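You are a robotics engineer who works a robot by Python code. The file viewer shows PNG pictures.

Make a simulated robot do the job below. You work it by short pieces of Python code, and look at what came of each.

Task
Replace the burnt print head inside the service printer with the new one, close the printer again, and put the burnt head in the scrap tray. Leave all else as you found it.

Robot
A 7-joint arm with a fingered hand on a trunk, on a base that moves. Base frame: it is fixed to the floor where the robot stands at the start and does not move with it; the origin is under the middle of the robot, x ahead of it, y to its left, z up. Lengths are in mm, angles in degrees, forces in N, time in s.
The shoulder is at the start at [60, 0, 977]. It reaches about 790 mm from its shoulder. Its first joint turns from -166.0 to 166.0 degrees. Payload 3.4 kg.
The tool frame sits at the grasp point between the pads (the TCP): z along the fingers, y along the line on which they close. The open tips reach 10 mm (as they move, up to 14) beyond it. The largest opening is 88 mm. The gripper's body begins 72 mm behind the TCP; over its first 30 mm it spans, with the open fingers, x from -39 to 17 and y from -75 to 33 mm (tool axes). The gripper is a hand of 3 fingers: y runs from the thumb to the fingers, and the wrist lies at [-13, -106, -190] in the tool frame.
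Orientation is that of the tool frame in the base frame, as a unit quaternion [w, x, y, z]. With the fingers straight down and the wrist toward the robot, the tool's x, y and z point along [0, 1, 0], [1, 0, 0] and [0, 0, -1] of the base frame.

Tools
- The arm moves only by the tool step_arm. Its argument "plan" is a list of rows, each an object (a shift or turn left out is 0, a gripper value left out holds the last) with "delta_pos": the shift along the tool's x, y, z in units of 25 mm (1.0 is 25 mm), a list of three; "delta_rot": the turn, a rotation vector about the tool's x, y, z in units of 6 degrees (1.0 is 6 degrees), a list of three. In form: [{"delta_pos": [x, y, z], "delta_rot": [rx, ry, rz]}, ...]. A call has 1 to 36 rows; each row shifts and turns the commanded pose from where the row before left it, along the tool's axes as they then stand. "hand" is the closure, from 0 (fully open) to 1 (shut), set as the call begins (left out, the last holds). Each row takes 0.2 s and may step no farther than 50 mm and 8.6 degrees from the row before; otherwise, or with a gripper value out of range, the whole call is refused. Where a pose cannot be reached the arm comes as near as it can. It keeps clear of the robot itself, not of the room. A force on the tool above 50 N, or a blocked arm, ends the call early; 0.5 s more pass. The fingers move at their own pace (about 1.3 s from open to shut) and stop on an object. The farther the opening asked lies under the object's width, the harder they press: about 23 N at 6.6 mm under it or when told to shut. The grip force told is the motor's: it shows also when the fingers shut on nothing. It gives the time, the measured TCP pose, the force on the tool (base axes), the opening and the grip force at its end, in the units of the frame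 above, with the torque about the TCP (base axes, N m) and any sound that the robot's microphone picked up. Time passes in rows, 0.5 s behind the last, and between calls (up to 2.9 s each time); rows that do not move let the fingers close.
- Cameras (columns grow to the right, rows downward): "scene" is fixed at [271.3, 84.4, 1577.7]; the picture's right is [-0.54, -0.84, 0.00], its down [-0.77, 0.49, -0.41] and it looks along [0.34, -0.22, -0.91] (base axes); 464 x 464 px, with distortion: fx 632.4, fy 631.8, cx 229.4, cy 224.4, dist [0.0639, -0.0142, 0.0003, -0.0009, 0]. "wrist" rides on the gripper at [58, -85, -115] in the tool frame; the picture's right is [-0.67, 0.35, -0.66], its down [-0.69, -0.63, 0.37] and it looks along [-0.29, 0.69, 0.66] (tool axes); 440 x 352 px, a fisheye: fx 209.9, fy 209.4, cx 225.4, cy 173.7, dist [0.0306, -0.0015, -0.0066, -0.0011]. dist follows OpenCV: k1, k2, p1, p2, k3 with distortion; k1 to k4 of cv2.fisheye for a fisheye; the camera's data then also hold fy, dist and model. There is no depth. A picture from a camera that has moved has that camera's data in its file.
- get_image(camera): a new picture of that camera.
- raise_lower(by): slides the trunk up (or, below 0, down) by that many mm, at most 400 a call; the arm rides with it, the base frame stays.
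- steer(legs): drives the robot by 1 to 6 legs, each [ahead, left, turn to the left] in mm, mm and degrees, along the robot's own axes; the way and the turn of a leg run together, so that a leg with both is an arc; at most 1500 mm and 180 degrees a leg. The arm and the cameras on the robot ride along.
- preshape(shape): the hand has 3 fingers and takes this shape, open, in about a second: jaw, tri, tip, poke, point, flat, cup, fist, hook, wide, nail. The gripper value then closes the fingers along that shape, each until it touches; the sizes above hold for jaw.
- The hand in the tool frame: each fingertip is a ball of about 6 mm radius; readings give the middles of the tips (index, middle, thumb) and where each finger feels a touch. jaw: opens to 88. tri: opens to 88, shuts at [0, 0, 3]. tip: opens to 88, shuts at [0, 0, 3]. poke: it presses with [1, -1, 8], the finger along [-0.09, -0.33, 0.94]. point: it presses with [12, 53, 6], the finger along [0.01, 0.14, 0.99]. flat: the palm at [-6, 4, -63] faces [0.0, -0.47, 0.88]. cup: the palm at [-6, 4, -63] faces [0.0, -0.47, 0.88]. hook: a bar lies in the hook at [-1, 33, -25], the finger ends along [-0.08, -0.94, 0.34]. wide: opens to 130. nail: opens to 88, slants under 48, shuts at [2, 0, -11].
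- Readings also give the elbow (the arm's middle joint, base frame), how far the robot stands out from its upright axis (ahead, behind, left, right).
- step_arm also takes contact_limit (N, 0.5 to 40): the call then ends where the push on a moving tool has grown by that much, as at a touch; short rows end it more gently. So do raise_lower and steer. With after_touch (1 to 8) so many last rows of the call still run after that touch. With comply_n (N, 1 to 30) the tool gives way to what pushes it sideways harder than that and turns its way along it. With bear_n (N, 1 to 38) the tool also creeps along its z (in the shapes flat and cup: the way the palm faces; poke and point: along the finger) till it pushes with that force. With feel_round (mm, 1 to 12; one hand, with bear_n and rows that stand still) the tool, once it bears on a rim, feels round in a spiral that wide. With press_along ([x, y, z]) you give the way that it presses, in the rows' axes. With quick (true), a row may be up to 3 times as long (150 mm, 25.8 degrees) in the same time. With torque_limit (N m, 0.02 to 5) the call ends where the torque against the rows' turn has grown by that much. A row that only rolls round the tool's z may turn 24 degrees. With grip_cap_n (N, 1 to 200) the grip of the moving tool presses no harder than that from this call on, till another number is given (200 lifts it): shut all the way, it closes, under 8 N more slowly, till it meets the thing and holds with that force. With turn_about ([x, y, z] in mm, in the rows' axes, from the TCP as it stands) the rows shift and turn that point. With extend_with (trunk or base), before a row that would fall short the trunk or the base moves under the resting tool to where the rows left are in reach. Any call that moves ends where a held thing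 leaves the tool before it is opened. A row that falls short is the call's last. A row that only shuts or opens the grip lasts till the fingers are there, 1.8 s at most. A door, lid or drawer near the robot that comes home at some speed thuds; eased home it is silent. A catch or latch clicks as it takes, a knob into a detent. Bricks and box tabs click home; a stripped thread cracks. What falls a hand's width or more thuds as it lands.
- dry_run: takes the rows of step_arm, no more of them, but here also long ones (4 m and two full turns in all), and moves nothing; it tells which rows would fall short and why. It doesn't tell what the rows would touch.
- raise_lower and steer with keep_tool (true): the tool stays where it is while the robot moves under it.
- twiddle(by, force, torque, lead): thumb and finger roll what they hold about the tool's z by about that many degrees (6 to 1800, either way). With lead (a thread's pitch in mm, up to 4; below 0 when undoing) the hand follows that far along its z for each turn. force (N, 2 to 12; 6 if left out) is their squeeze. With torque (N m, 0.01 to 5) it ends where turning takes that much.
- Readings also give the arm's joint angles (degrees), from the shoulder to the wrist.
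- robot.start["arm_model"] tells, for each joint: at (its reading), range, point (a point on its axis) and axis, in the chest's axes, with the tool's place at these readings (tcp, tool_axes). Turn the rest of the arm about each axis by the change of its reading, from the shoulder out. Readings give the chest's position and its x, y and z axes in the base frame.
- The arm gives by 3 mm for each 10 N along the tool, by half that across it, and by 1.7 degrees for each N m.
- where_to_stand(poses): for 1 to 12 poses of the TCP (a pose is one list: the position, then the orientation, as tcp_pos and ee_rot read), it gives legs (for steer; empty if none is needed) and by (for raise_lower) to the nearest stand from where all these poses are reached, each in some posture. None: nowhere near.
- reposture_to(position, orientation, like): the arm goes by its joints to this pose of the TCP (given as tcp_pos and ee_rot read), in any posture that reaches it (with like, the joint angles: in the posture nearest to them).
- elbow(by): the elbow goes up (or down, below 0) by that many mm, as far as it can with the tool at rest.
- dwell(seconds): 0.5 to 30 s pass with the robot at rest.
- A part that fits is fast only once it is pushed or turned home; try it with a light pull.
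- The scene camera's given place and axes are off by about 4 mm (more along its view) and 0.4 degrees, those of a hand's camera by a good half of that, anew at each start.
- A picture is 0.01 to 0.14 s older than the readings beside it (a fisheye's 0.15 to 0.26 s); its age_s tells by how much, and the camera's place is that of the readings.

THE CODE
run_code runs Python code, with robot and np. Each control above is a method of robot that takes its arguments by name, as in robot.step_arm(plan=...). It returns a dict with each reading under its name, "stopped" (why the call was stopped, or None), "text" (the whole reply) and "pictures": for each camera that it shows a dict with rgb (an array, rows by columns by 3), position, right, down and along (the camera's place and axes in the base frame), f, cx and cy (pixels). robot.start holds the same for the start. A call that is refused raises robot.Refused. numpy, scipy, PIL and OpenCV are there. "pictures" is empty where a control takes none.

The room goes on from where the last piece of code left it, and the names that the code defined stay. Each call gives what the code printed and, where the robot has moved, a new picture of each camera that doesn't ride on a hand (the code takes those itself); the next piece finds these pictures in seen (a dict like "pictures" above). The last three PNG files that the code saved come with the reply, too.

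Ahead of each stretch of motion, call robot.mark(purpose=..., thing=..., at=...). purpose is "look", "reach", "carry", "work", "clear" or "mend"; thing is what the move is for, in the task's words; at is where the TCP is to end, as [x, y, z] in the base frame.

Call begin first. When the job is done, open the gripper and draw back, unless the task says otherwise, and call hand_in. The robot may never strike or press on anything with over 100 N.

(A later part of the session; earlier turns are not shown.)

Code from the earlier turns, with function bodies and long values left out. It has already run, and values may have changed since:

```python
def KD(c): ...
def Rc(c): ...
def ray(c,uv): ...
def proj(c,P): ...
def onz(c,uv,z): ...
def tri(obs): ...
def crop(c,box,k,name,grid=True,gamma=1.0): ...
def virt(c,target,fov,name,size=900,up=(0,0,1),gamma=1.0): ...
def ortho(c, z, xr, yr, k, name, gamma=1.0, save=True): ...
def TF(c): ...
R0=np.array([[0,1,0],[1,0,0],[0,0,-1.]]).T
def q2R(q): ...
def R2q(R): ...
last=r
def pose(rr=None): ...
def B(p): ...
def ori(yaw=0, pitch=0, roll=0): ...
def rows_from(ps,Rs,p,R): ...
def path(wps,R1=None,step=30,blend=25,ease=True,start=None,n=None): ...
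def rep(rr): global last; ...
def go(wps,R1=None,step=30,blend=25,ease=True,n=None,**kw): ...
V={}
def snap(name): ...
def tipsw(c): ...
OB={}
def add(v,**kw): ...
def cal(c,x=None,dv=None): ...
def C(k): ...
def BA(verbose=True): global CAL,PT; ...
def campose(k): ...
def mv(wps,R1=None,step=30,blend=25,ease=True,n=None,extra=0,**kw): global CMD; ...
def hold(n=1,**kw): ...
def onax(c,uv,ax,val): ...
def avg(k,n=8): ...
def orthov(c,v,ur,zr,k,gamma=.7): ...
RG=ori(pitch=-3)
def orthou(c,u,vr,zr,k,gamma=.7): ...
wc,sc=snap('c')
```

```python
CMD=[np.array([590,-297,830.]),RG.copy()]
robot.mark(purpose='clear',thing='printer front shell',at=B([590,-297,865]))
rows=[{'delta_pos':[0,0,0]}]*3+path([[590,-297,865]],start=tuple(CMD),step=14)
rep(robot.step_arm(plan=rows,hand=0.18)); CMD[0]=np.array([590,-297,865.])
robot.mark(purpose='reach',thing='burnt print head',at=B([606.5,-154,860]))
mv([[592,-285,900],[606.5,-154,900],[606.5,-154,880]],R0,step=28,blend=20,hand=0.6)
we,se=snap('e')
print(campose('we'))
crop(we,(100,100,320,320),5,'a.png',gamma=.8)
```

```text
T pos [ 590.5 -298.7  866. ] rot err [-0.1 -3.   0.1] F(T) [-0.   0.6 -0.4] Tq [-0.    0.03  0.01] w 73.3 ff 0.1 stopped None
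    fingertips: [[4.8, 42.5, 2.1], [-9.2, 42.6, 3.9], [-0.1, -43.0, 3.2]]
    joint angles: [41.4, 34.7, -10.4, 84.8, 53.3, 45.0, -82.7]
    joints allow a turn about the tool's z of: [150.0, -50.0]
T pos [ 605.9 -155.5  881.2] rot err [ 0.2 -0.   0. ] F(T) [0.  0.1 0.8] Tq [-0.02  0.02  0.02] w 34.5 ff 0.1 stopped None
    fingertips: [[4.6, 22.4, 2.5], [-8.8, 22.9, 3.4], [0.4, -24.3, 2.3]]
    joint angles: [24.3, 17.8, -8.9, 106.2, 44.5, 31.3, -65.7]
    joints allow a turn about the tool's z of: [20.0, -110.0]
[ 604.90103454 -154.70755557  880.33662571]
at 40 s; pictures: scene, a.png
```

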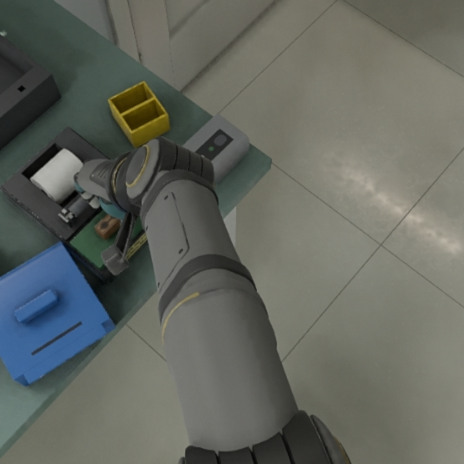

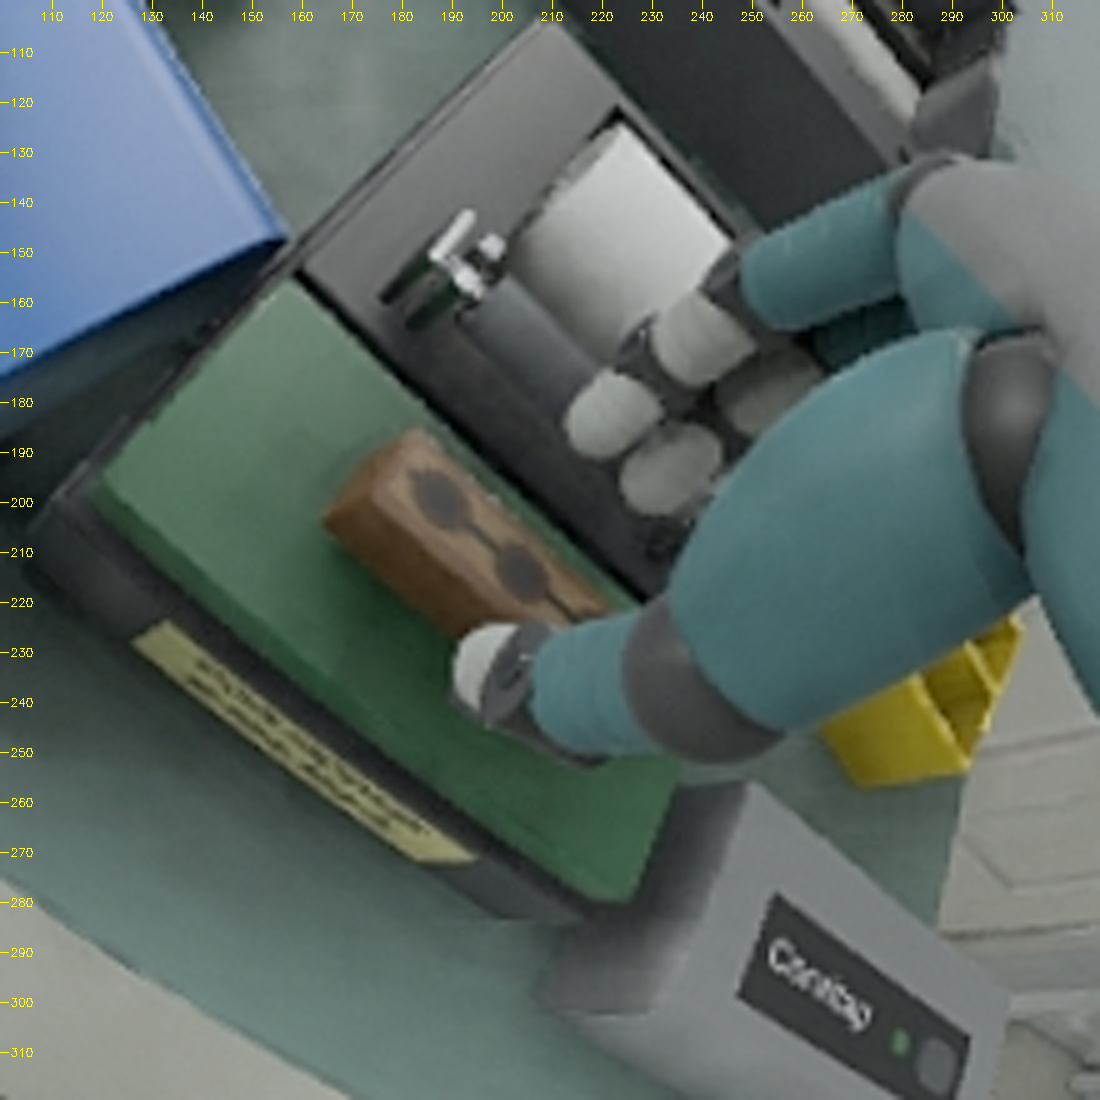

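```python
add('we',b1=(187.7,199.3),b2=(203.8,214),oFLb=(164,203.7),bdFL=(120.5,195.7),bdBL=(157,155),lTL=(132.7,223.3),lTR=(195,271.3),pBLf=(198,148.3),wBL=(223.3,120.7))
BA(False); print(campose('we'),PT['b2'].round(1))
mv([[606.5,-154,860]],step=6,ease=False,contact_limit=3)
if not last['stopped']:
    hold(1,hand=1.0,grip_cap_n=16)
    if last['finger_force']<10: hold(2)
    wf,sf=snap('f'); avg('wf',3)
    robot.mark(purpose='work',thing='burnt print head',at=B([606.5,-154,882]))
    mv([[606.5,-154,882]],step=4,ease=False,contact_limit=14)
    wg,sg=snap('g')
    crop(wf,(130,130,270,270),6,'a.png',gamma=.8)
    crop(wg,(130,130,270,270),6,'b.png',gamma=.8)
```

```text
CAL [-0.38  0.91 -2.79 -0.1   0.14 -0.3  -1.64  0.16  6.15 -0.33 -0.18 -0.11]
s0 rms 0.19 [0. 0. 0. 0. 0. 0.] []
w0 rms 0.32 [ 0.19  0.32  0.16  0.02  0.   -0.01] []
w1 rms 0.28 [-0.53 -0.33 -0.01 -0.04  0.01 -0.02] []
w2 rms 0.22 [-0.03 -1.31 -0.13 -0.05 -0.02  0.01] []
w6 rms 0.24 [ 0.34  0.49 -0.52  0.01  0.04  0.01] []
w7 rms 0.21 [-0.16  0.18  0.44  0.05 -0.04 -0.03] []
w8 rms 0.13 [-0.38  0.72  0.18  0.03  0.01  0.  ] []
w9 rms 0.12 [-0.16 -0.27 -0.08 -0.01  0.   -0.01] []
wc rms 0.13 [ 0.05 -0.27 -0.57 -0.02  0.03  0.02] []
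we rms 0.2 [ 0.68  0.08  0.59 -0.01 -0.03  0.03] []
[ 605.51070984 -154.57098325  881.12949529] [ 604.8 -155.1  865.7]
T pos [ 605.9 -157.   861.5] rot err [ 0.2 -0.   0. ] F(T) [-1.2 -0.4 -0.8] Tq [-0.01  0.03 -0.04] w 34.5 ff 0.0 stopped None
    fingertips: [[4.6, 22.4, 2.5], [-8.8, 22.9, 3.4], [0.4, -24.3, 2.3]]
    joint angles: [25.8, 19.7, -7.2, 107.3, 48.0, 29.0, -69.8]
    joints allow a turn about the tool's z of: [160.0, -110.0]
T pos [ 606.1 -157.   861.5] rot err [ 0.2 -0.   0. ] F(T) [-0.8  0.2  0.7] Tq [-0.02  0.01  0.  ] w 12.3 ff 15.7 stopped None
    mean force: [0.17, 0.14, 0.1]
    fingertips: [[5.6, 10.7, 3.1], [-8.9, 10.3, 4.2], [-0.2, -12.1, 2.2]]
    touch: [[5.1, 8.3, 3.1], [-8.9, 8.1, 4.2], [0.0, -7.9, 2.3]]
    joint angles: [25.9, 19.7, -7.2, 107.3, 48.0, 29.0, -69.9]
    joints allow a turn about the tool's z of: [160.0, -110.0]
noise 3.1721644606930504
T pos [ 605.6 -156.1  882.4] rot err [0.1 0.1 0. ] F(T) [ 0.3 -0.2 -0.6] Tq [ 0.03 -0.02  0.  ] w 11.5 ff 15.3 stopped None
    fingertips: [[4.5, 10.5, 2.2], [-9.8, 10.5, 3.4], [-0.2, -12.1, 2.2]]
    touch: [[4.0, 8.4, 3.5], [-10.1, 7.0, 2.9], [0.0, -7.9, 2.6]]
    joint angles: [24.3, 17.6, -9.0, 105.8, 43.9, 31.8, -65.0]
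    joints allow a turn about the tool's z of: [20.0, -110.0]
    heard: pop
at 44 s; pictures: scene, a.png, b.png
```

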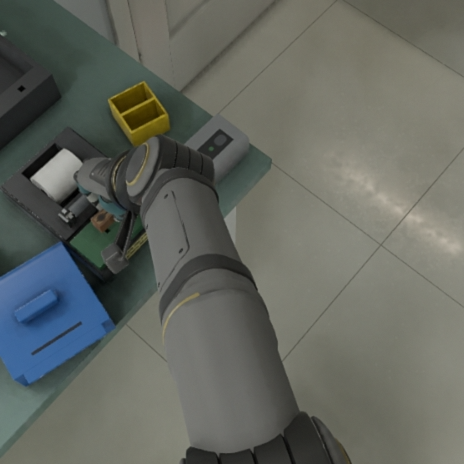

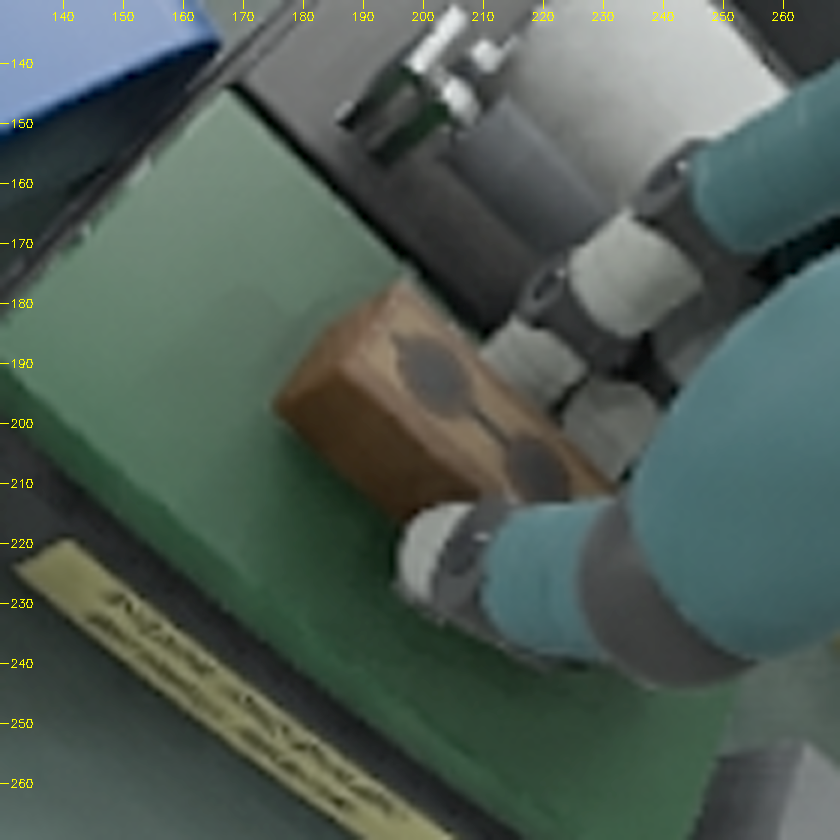

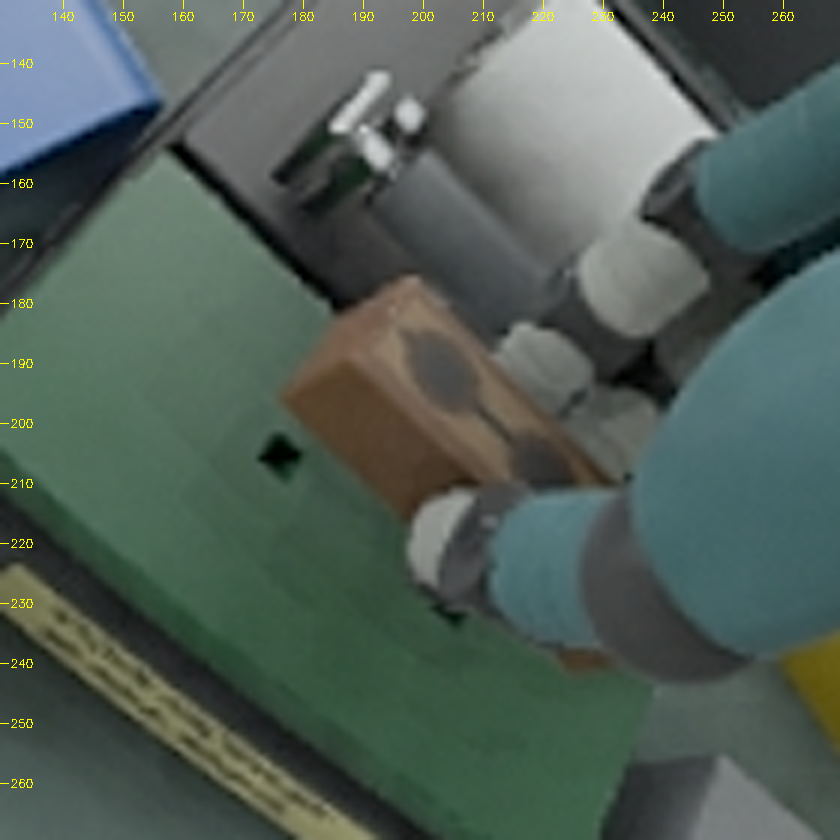

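```python
robot.mark(purpose='carry',thing='burnt print head',at=B([636,274,826]))
wp=[[606.5,-154,915],[636,274,915],[636,274,850]]
print(robot.dry_run(plan=path(wp,start=tuple(CMD),step=36,blend=35))['text'])
mv(wp,step=36,blend=35)
wh,sh=snap('h'); avg('sh',6)
crop(wh,(0,0,440,352),3,'a.png',gamma=.8)
crop(V['sh'],(60,165,180,285),10,'b.png',gamma=.7)
```

```text
every row is in reach
fingertips at the last pose, as now bent (base frame): [[533.0, 456.0, 850.0], [538.0, 443.0, 849.0], [513.0, 446.0, 850.0]]
T pos [633.7 273.3 851.3] rot err [0.1 0.1 0. ] F(T) [-0.3  0.1 -0.8] Tq [-0.02  0.01  0.  ] w 11.3 ff 16.1 stopped None
    fingertips: [[4.5, 10.5, 2.2], [-9.0, 11.2, 4.2], [-0.2, -12.1, 2.2]]
    touch: [[4.5, 8.3, 3.5], [-8.7, 7.6, 4.0], [0.0, -7.7, 2.6]]
    joint angles: [-37.7, 26.8, -7.3, 98.7, -35.4, 26.8, 60.0]
    joints allow a turn about the tool's z of: [90.0, -130.0]
noise 0.6788949173584142
at 49 s; pictures: scene, a.png, b.png
```

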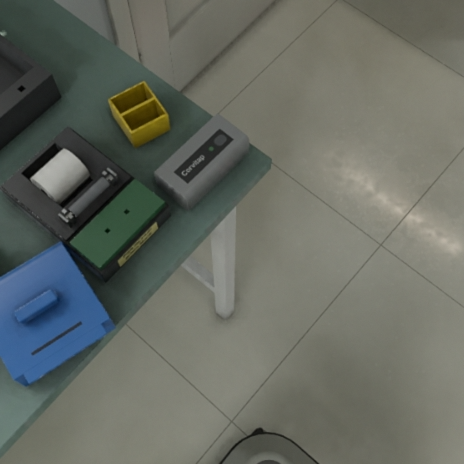

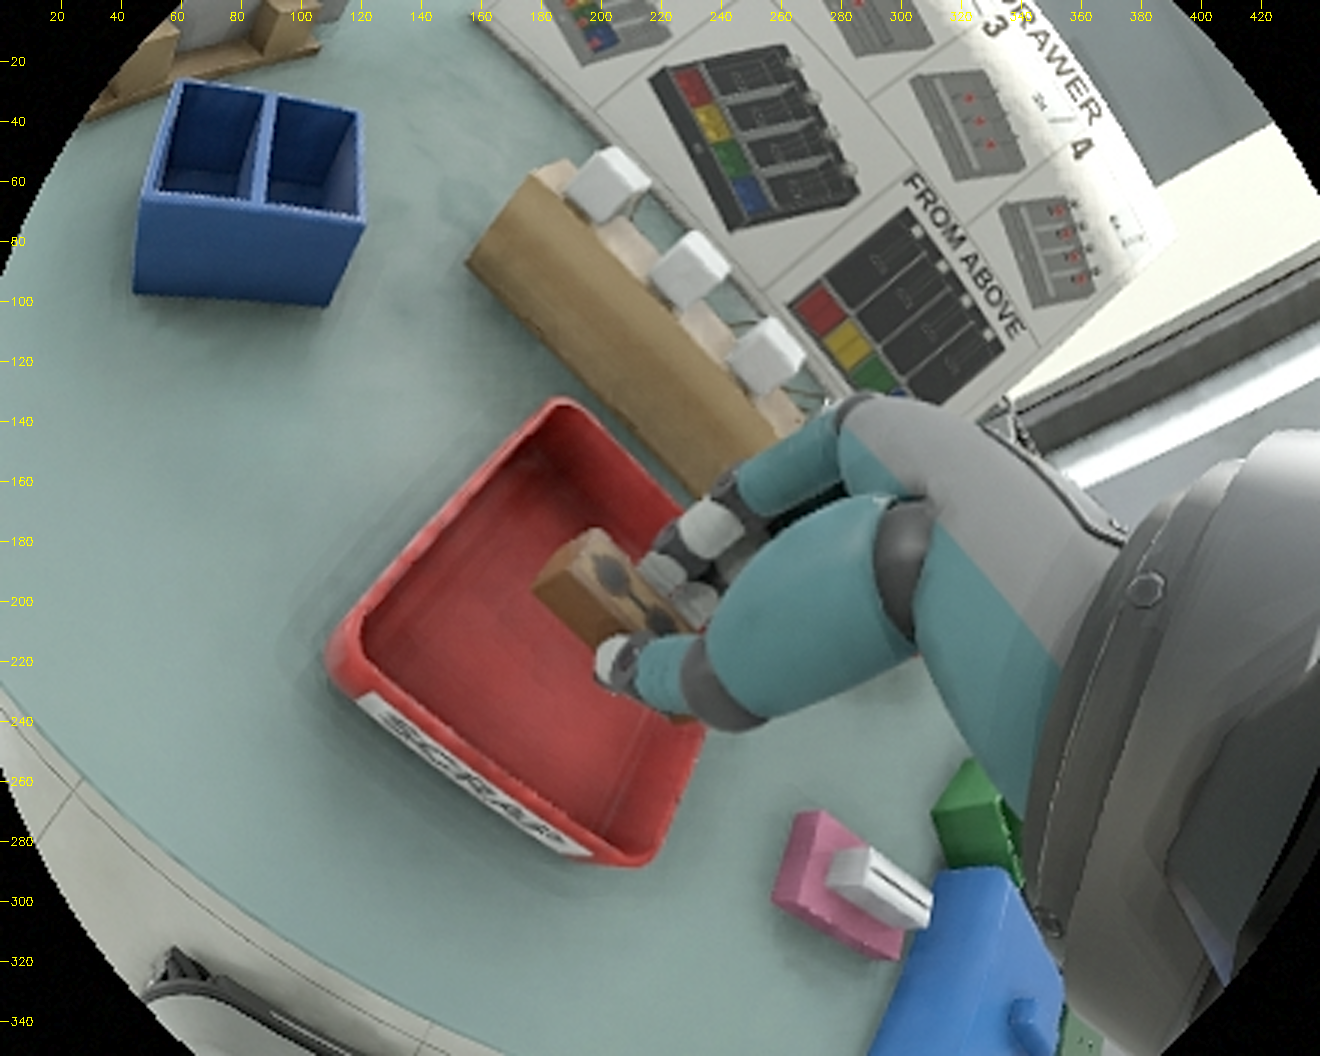

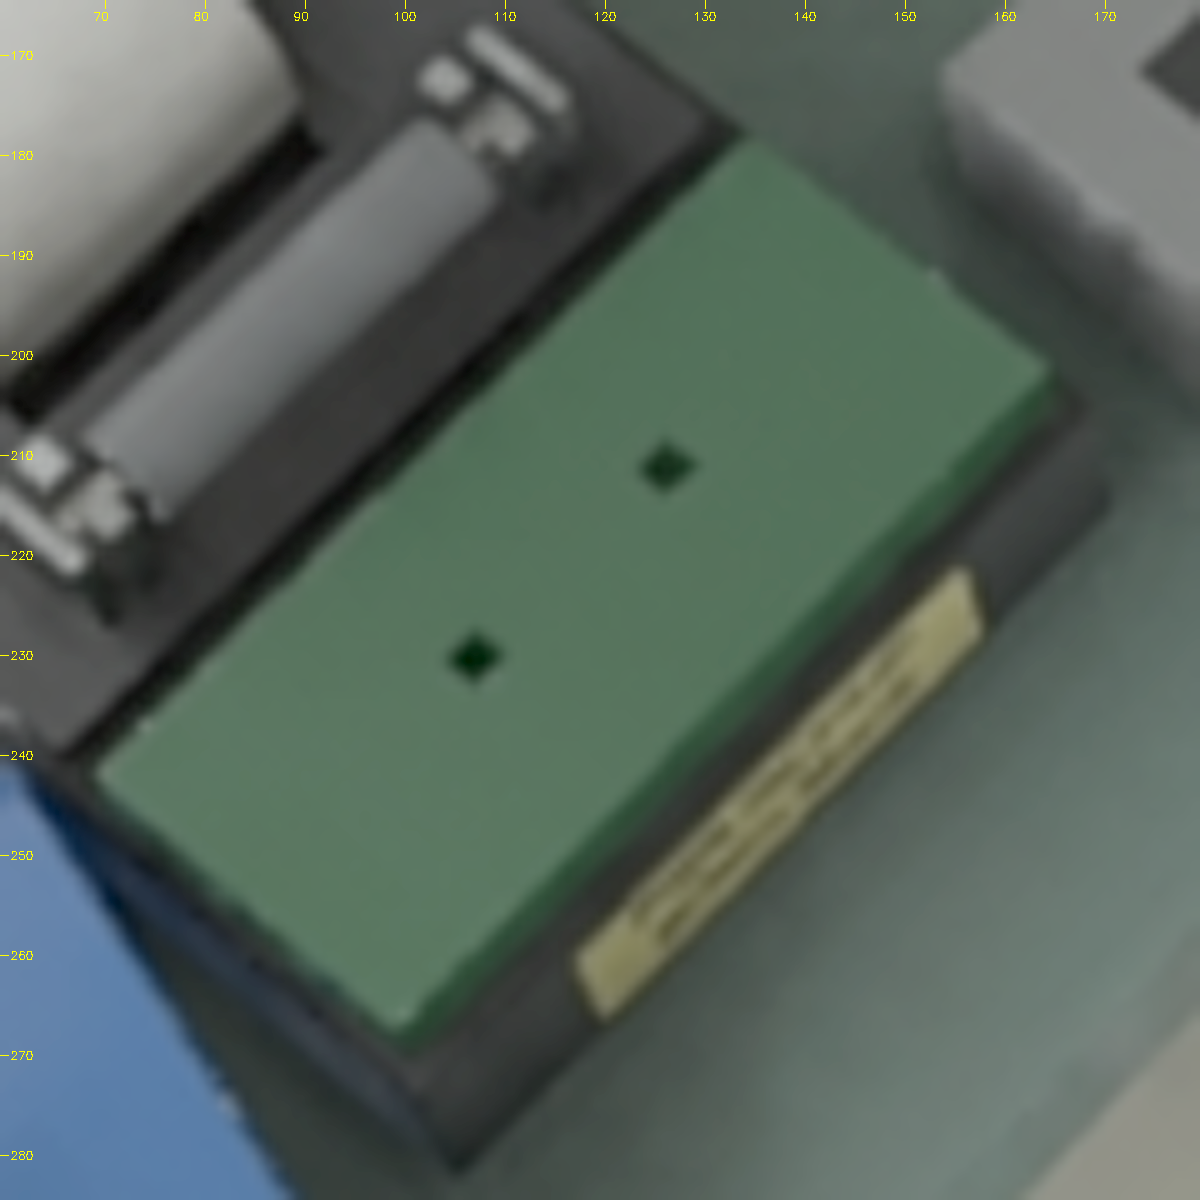

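```python
print('holes',onz(C('s0'),[(106.9,230.1),(126.1,211.1)],847.5).round(1))
mv([[636,274,815]],step=5,ease=False,contact_limit=2.5)
wi,si=snap('i'); zc=campose('wi'); print(zc)
CMD=[np.array([636,274,zc[2]]),R0.copy()]
robot.mark(purpose='clear',thing='burnt print head',at=B([636,274,865]))
rows=[{'delta_pos':[0,0,0]}]*3+path([[636,274,865]],start=tuple(CMD),step=14)
rep(robot.step_arm(plan=rows,hand=0.6)); CMD[0]=np.array([636,274,865.])
wj,sj=snap('j')
crop(wj,(90,110,340,340),4,'a.png',gamma=.8)
```

```text
holes [[ 604.9 -137.9  847.5]
 [ 605.  -172.1  847.5]]
T pos [634.1 272.1 826.6] rot err [0.1 0.1 0. ] F(T) [ 0.6 -0.3  0.9] Tq [ 0.   -0.02  0.01] w 11.4 ff 15.5 stopped stopped in row 7: the force on the tool changed by as much as was asked; the commanded pose now lies on the row's line, as far along as the tool got
    fingertips: [[4.5, 10.5, 2.2], [-9.6, 10.9, 2.7], [-0.2, -12.1, 2.2]]
    touch: [[3.7, 8.2, 2.2], [-9.7, 7.9, 4.0], [-0.3, -7.6, 2.0]]
    joint angles: [-39.5, 29.6, -9.6, 99.8, -37.5, 23.3, 63.6]
    joints allow a turn about the tool's z of: [90.0, -130.0]
    stopped in row 7: the force on the tool changed by as much as was asked; the commanded pose now lies on the row's line, as far along as the tool got
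[635.53272838 272.83493687 827.86603666]
T pos [636.1 270.7 863.6] rot err [0.1 0.1 0. ] F(T) [-0.3 -0.1  0.2] Tq [0.01 0.02 0.03] w 34.5 ff 0.0 stopped None
    fingertips: [[4.8, 22.1, 2.7], [-9.8, 23.9, 3.2], [0.6, -23.6, 2.9]]
    joint angles: [-37.1, 25.5, -6.6, 98.1, -34.1, 28.4, 58.1]
    joints allow a turn about the tool's z of: [90.0, -130.0]
at 54 s; pictures: scene, a.png
```

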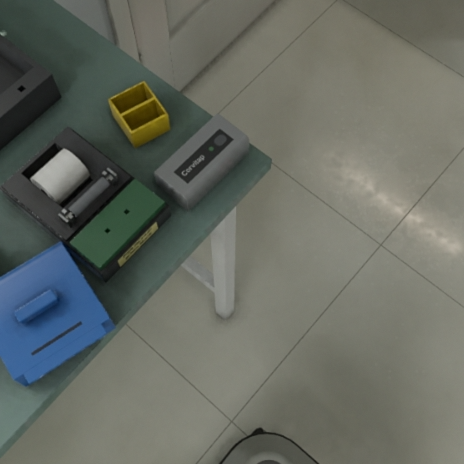

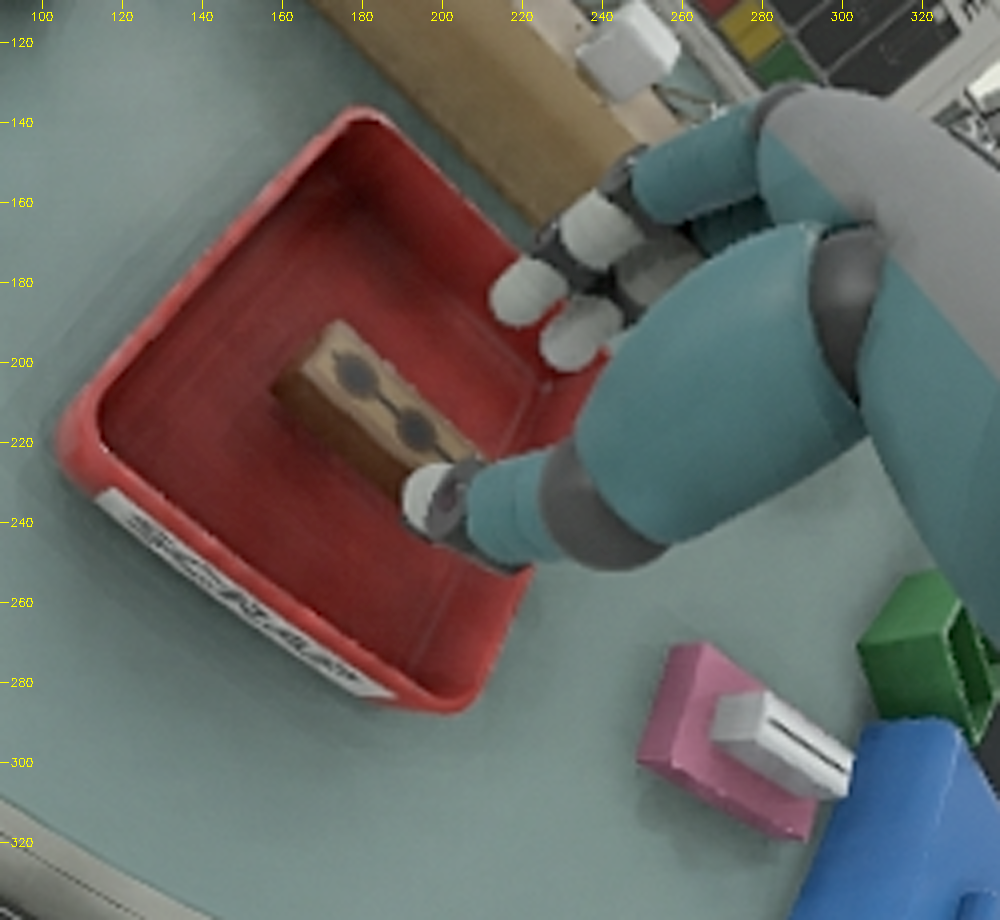

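```python
add('wj',nl1=(281.7,289.3),nl2=(301,302.3),nFR=(301.3,309.3),nBR=(303.3,298.5),kFL=(252.7,299.7),kFR=(291.3,319.7),nFLb=(267.3,294))
BA(False)
print({n:PT[n].round(1).tolist() for n in PT if n[0]=='n'})
robot.mark(purpose='reach',thing='new print head',at=B([634.5,112,826.5]))
mv([[635,140,868],[634.5,112,862],[634.5,112,847]],step=30,blend=15)
wk,sk=snap('k'); avg('wk',3); print(campose('wk'))
crop(wk,(130,140,270,280),8,'a.png',gamma=1)
```

```text
CAL [-0.37  0.91 -2.64 -0.06  0.07 -0.22 -1.58 -0.16  6.47 -0.38 -0.21 -0.1 ]
s0 rms 0.19 [0. 0. 0. 0. 0. 0.] []
w0 rms 0.35 [ 0.14  0.27  0.09  0.02  0.02 -0.01] []
w1 rms 0.28 [-0.52 -0.42  0.06 -0.06  0.01 -0.02] []
w2 rms 0.22 [-0.06 -1.3  -0.11 -0.06 -0.02  0.02] []
w6 rms 0.24 [ 0.34  0.39 -0.3   0.01  0.03  0.01] []
w7 rms 0.25 [-0.12  0.14  0.71  0.04 -0.05 -0.03] []
w8 rms 0.13 [-0.41  0.74  0.18  0.03  0.01 -0.  ] []
w9 rms 0.12 [-0.14 -0.22 -0.07 -0.01 -0.   -0.01] []
wc rms 0.13 [ 0.02 -0.18 -0.69 -0.02  0.03  0.02] []
we rms 0.21 [ 0.69  0.13  0.64 -0.01 -0.03  0.03] []
wj rms 0.66 [ 0.04  0.03 -0.34  0.03  0.01 -0.  ] [('kFL', [1.9, -1.1])]
{'nl1': [632.4, 135.9, 833.5], 'nl2': [633.4, 86.3, 832.6], 'nFL': [625.7, 139.5, 831.7], 'nBL': [639.3, 138.2, 834.1], 'nFR': [624.6, 83.1, 833.0], 'nBR': [640.1, 83.6, 833.3], 'nFRb': [626.2, 83.6, 815.1], 'nFLb': [624.9, 137.6, 815.3]}
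T pos [632.9 108.2 845.8] rot err [0.1 0.1 0. ] F(T) [ 0.  -0.2  0. ] Tq [-0.03  0.01  0.03] w 34.5 ff 0.0 stopped None
    fingertips: [[4.8, 22.1, 2.7], [-9.8, 23.9, 3.2], [0.6, -23.6, 2.9]]
    joint angles: [-11.3, 16.2, -2.3, 115.3, -21.5, 12.8, 28.6]
    joints allow a turn about the tool's z of: [140.0, 0.0]
noise 3.1358848788040343
[633.77070468 109.67646846 847.17280282]
at 56 s; pictures: scene, a.png
```

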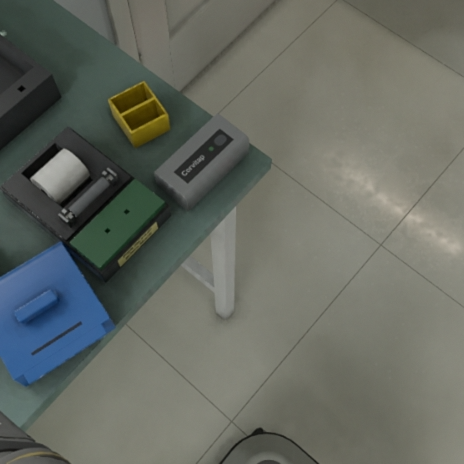

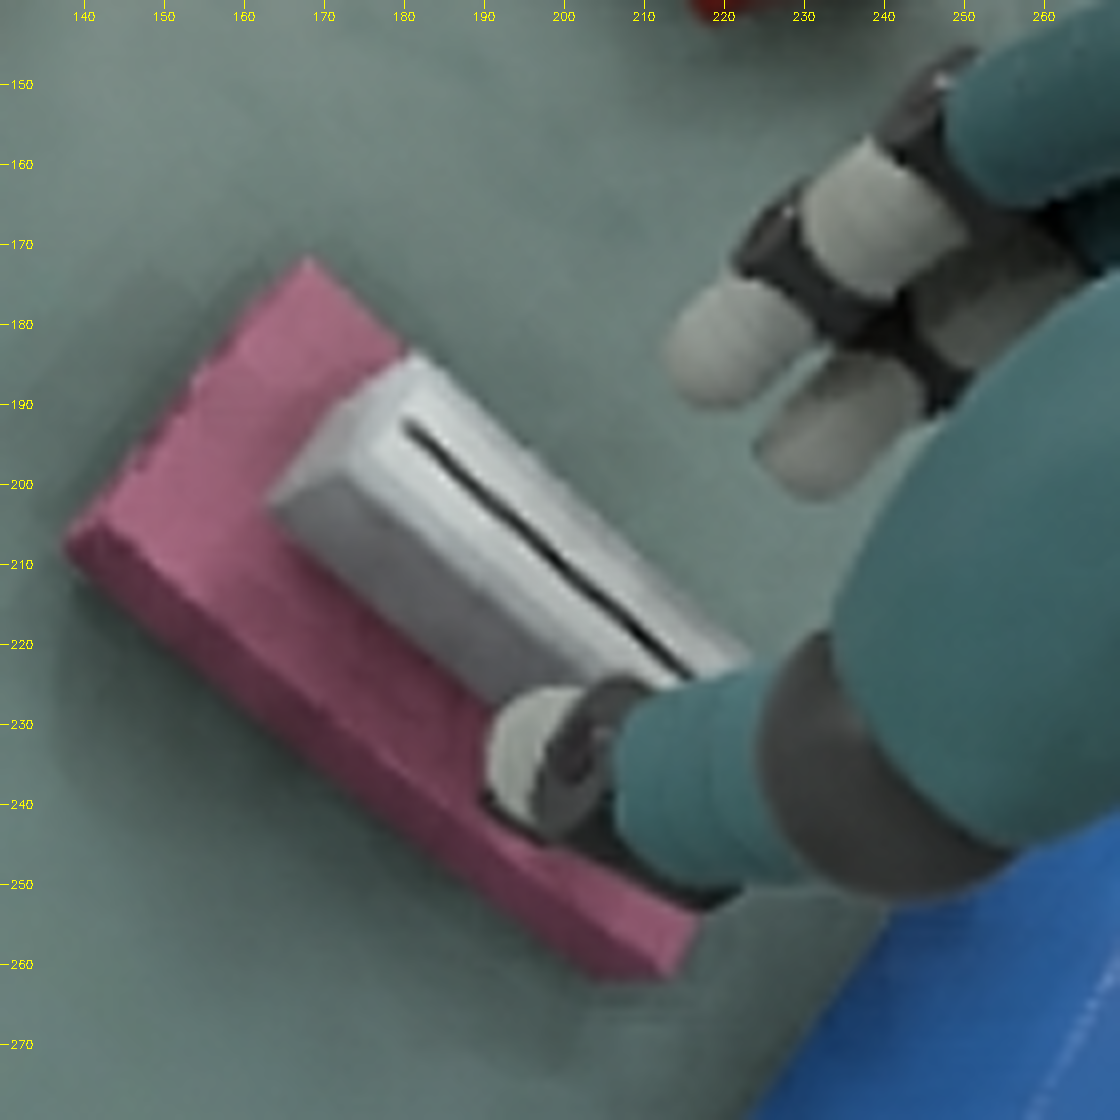

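```python
add('wk',nl1=(180,192),nFLb=(162.7,202),kFL=(142,203.3),kFR=(213.3,261.7))
OB['kFL'].pop('wj')
BA(False); print(campose('wk'),{n:PT[n].round(1).tolist() for n in PT if n[0]=='n'})
mv([[634.3,113.3,827.3]],step=6,ease=False,contact_limit=3)
if not last['stopped']:
    hold(1,hand=1.0,grip_cap_n=16)
    if last['finger_force']<10: hold(2)
    wl,sl=snap('l')
    robot.mark(purpose='carry',thing='new print head',at=B([606.5,-154,860]))
    mv([[634.3,113.3,847]],step=5,ease=False,contact_limit=12)
    wm,sm=snap('m')
    crop(wl,(130,130,270,270),6,'a.png',gamma=.9)
    crop(wm,(130,130,270,270),6,'b.png',gamma=.9)
```

```text
CAL [-0.4   0.91 -2.77 -0.07  0.06 -0.21 -1.55 -0.15  6.35 -0.39 -0.21 -0.09]
s0 rms 0.19 [0. 0. 0. 0. 0. 0.] []
w0 rms 0.33 [ 0.15  0.29  0.09  0.03  0.02 -0.02] []
w1 rms 0.28 [-0.48 -0.4   0.06 -0.05  0.   -0.03] []
w2 rms 0.22 [-0.05 -1.3  -0.13 -0.06 -0.02  0.01] []
w6 rms 0.27 [ 0.36  0.44 -0.31  0.02  0.02  0.01] []
w7 rms 0.24 [-0.1   0.2   0.71  0.05 -0.06 -0.03] []
w8 rms 0.13 [-0.4   0.72  0.16  0.03  0.01 -0.  ] []
w9 rms 0.12 [-0.15 -0.2  -0.08 -0.01 -0.   -0.01] []
wc rms 0.13 [-0.01 -0.16 -0.72 -0.02  0.03  0.02] []
we rms 0.21 [ 0.69  0.15  0.63 -0.01 -0.03  0.03] []
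wj rms 0.25 [-0.06  0.28 -0.44  0.04  0.01  0.01] []
wk rms 0.29 [ 0.06 -0.43  0.14 -0.03 -0.    0.01] []
[633.73111489 109.30417268 847.37820345] {'nl1': [632.2, 136.0, 833.4], 'nl2': [633.4, 86.5, 832.5], 'nFL': [625.4, 139.4, 832.0], 'nBL': [639.1, 138.2, 834.4], 'nFR': [624.5, 83.2, 832.9], 'nBR': [640.1, 83.8, 833.2], 'nFRb': [626.1, 83.7, 815.2], 'nFLb': [625.3, 138.2, 814.9]}
T pos [631.6 111.3 826.9] rot err [0. 0. 0.] F(T) [-0.4  1.3  0.2] Tq [ 0.01  0.01 -0.01] w 34.5 ff 0.0 stopped None
    fingertips: [[4.8, 22.1, 2.7], [-9.8, 23.9, 3.2], [0.6, -23.6, 2.9]]
    joint angles: [-14.8, 19.1, -5.8, 115.8, -23.8, 9.5, 32.1]
    joints allow a turn about the tool's z of: [150.0, 0.0]
T pos [631.7 111.2 826.9] rot err [0. 0. 0.] F(T) [0.8 0.6 0. ] Tq [0.03 0.02 0.01] w 13.1 ff 16.3 stopped None
    mean force: [-0.02, -0.06, 0.1]
    fingertips: [[4.5, 10.4, 3.1], [-9.9, 10.5, 2.4], [0.3, -13.3, 1.8]]
    touch: [[4.7, 7.0, 2.9], [-9.2, 7.4, 3.3], [0.8, -9.4, 2.0]]
    joint angles: [-14.8, 19.1, -5.9, 115.8, -23.8, 9.5, 32.1]
    joints allow a turn about the tool's z of: [150.0, 0.0]
T pos [632.6 110.7 847.3] rot err [0. 0. 0.] F(T) [-0.1 -1.6 -0.1] Tq [-0.02  0.04  0.01] w 12.2 ff 16.0 stopped None
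    fingertips: [[5.1, 10.3, 3.0], [-9.9, 10.5, 2.4], [0.3, -13.3, 1.8]]
    touch: [[5.3, 7.1, 2.9], [-8.8, 6.8, 2.8], [0.3, -9.3, 2.4]]
    joint angles: [-11.9, 16.4, -2.8, 115.2, -21.8, 12.9, 29.2]
    joints allow a turn about the tool's z of: [140.0, 0.0]
at 60 s; pictures: scene, a.png, b.png
```

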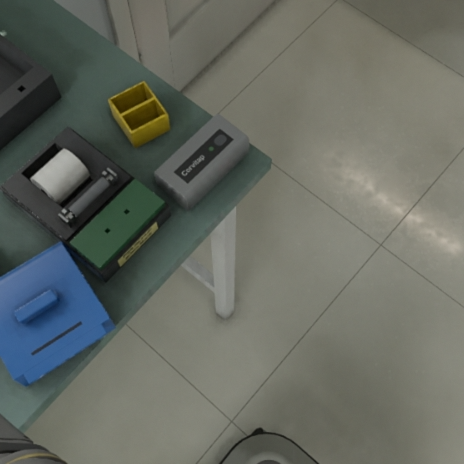

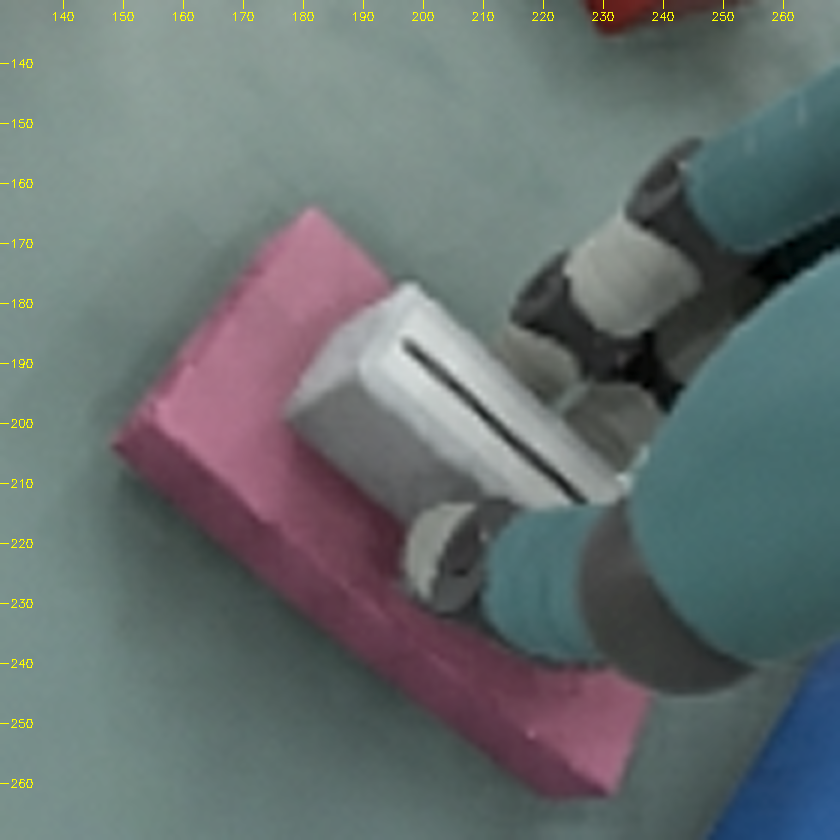

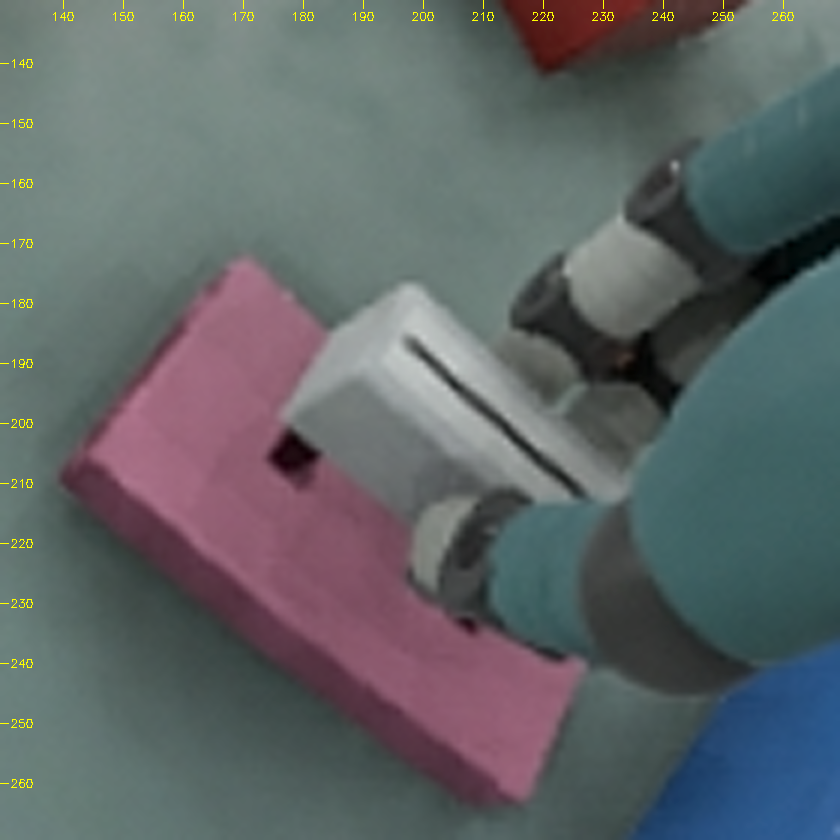

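```python
mv([[634.3,113.3,910],[606.5,-154,910],[606.5,-154,877]],step=30,blend=28)
wn,sn=snap('n'); avg('wn',5); avg('sn',4); print(campose('wn'))
crop(V['wn'],(145,145,255,255),10,'a.png',gamma=.8)
crop(V['wf'],(145,145,255,255),10,'b.png',gamma=.8)
crop(V['sn'],(70,180,150,260),12,'c.png',gamma=.7)
```

```text
T pos [ 606.  -157.   876.3] rot err [0. 0. 0.] F(T) [-0.5 -0.5 -1.2] Tq [0.03 0.   0.  ] w 11.4 ff 15.9 stopped None
    fingertips: [[5.1, 10.3, 3.0], [-9.9, 10.5, 2.4], [0.3, -13.3, 1.8]]
    touch: [[5.0, 8.4, 2.9], [-9.8, 6.7, 2.9], [-0.2, -9.0, 2.4]]
    joint angles: [36.5, 18.4, 4.9, 106.0, 38.0, 28.9, -61.7]
    joints allow a turn about the tool's z of: [20.0, -110.0]
noise 4.574507078892943
noise 0.6403483780587266
[ 607.57985332 -156.0662073   877.13746771]
at 64 s; pictures: scene, a.png, b.png, c.png
```

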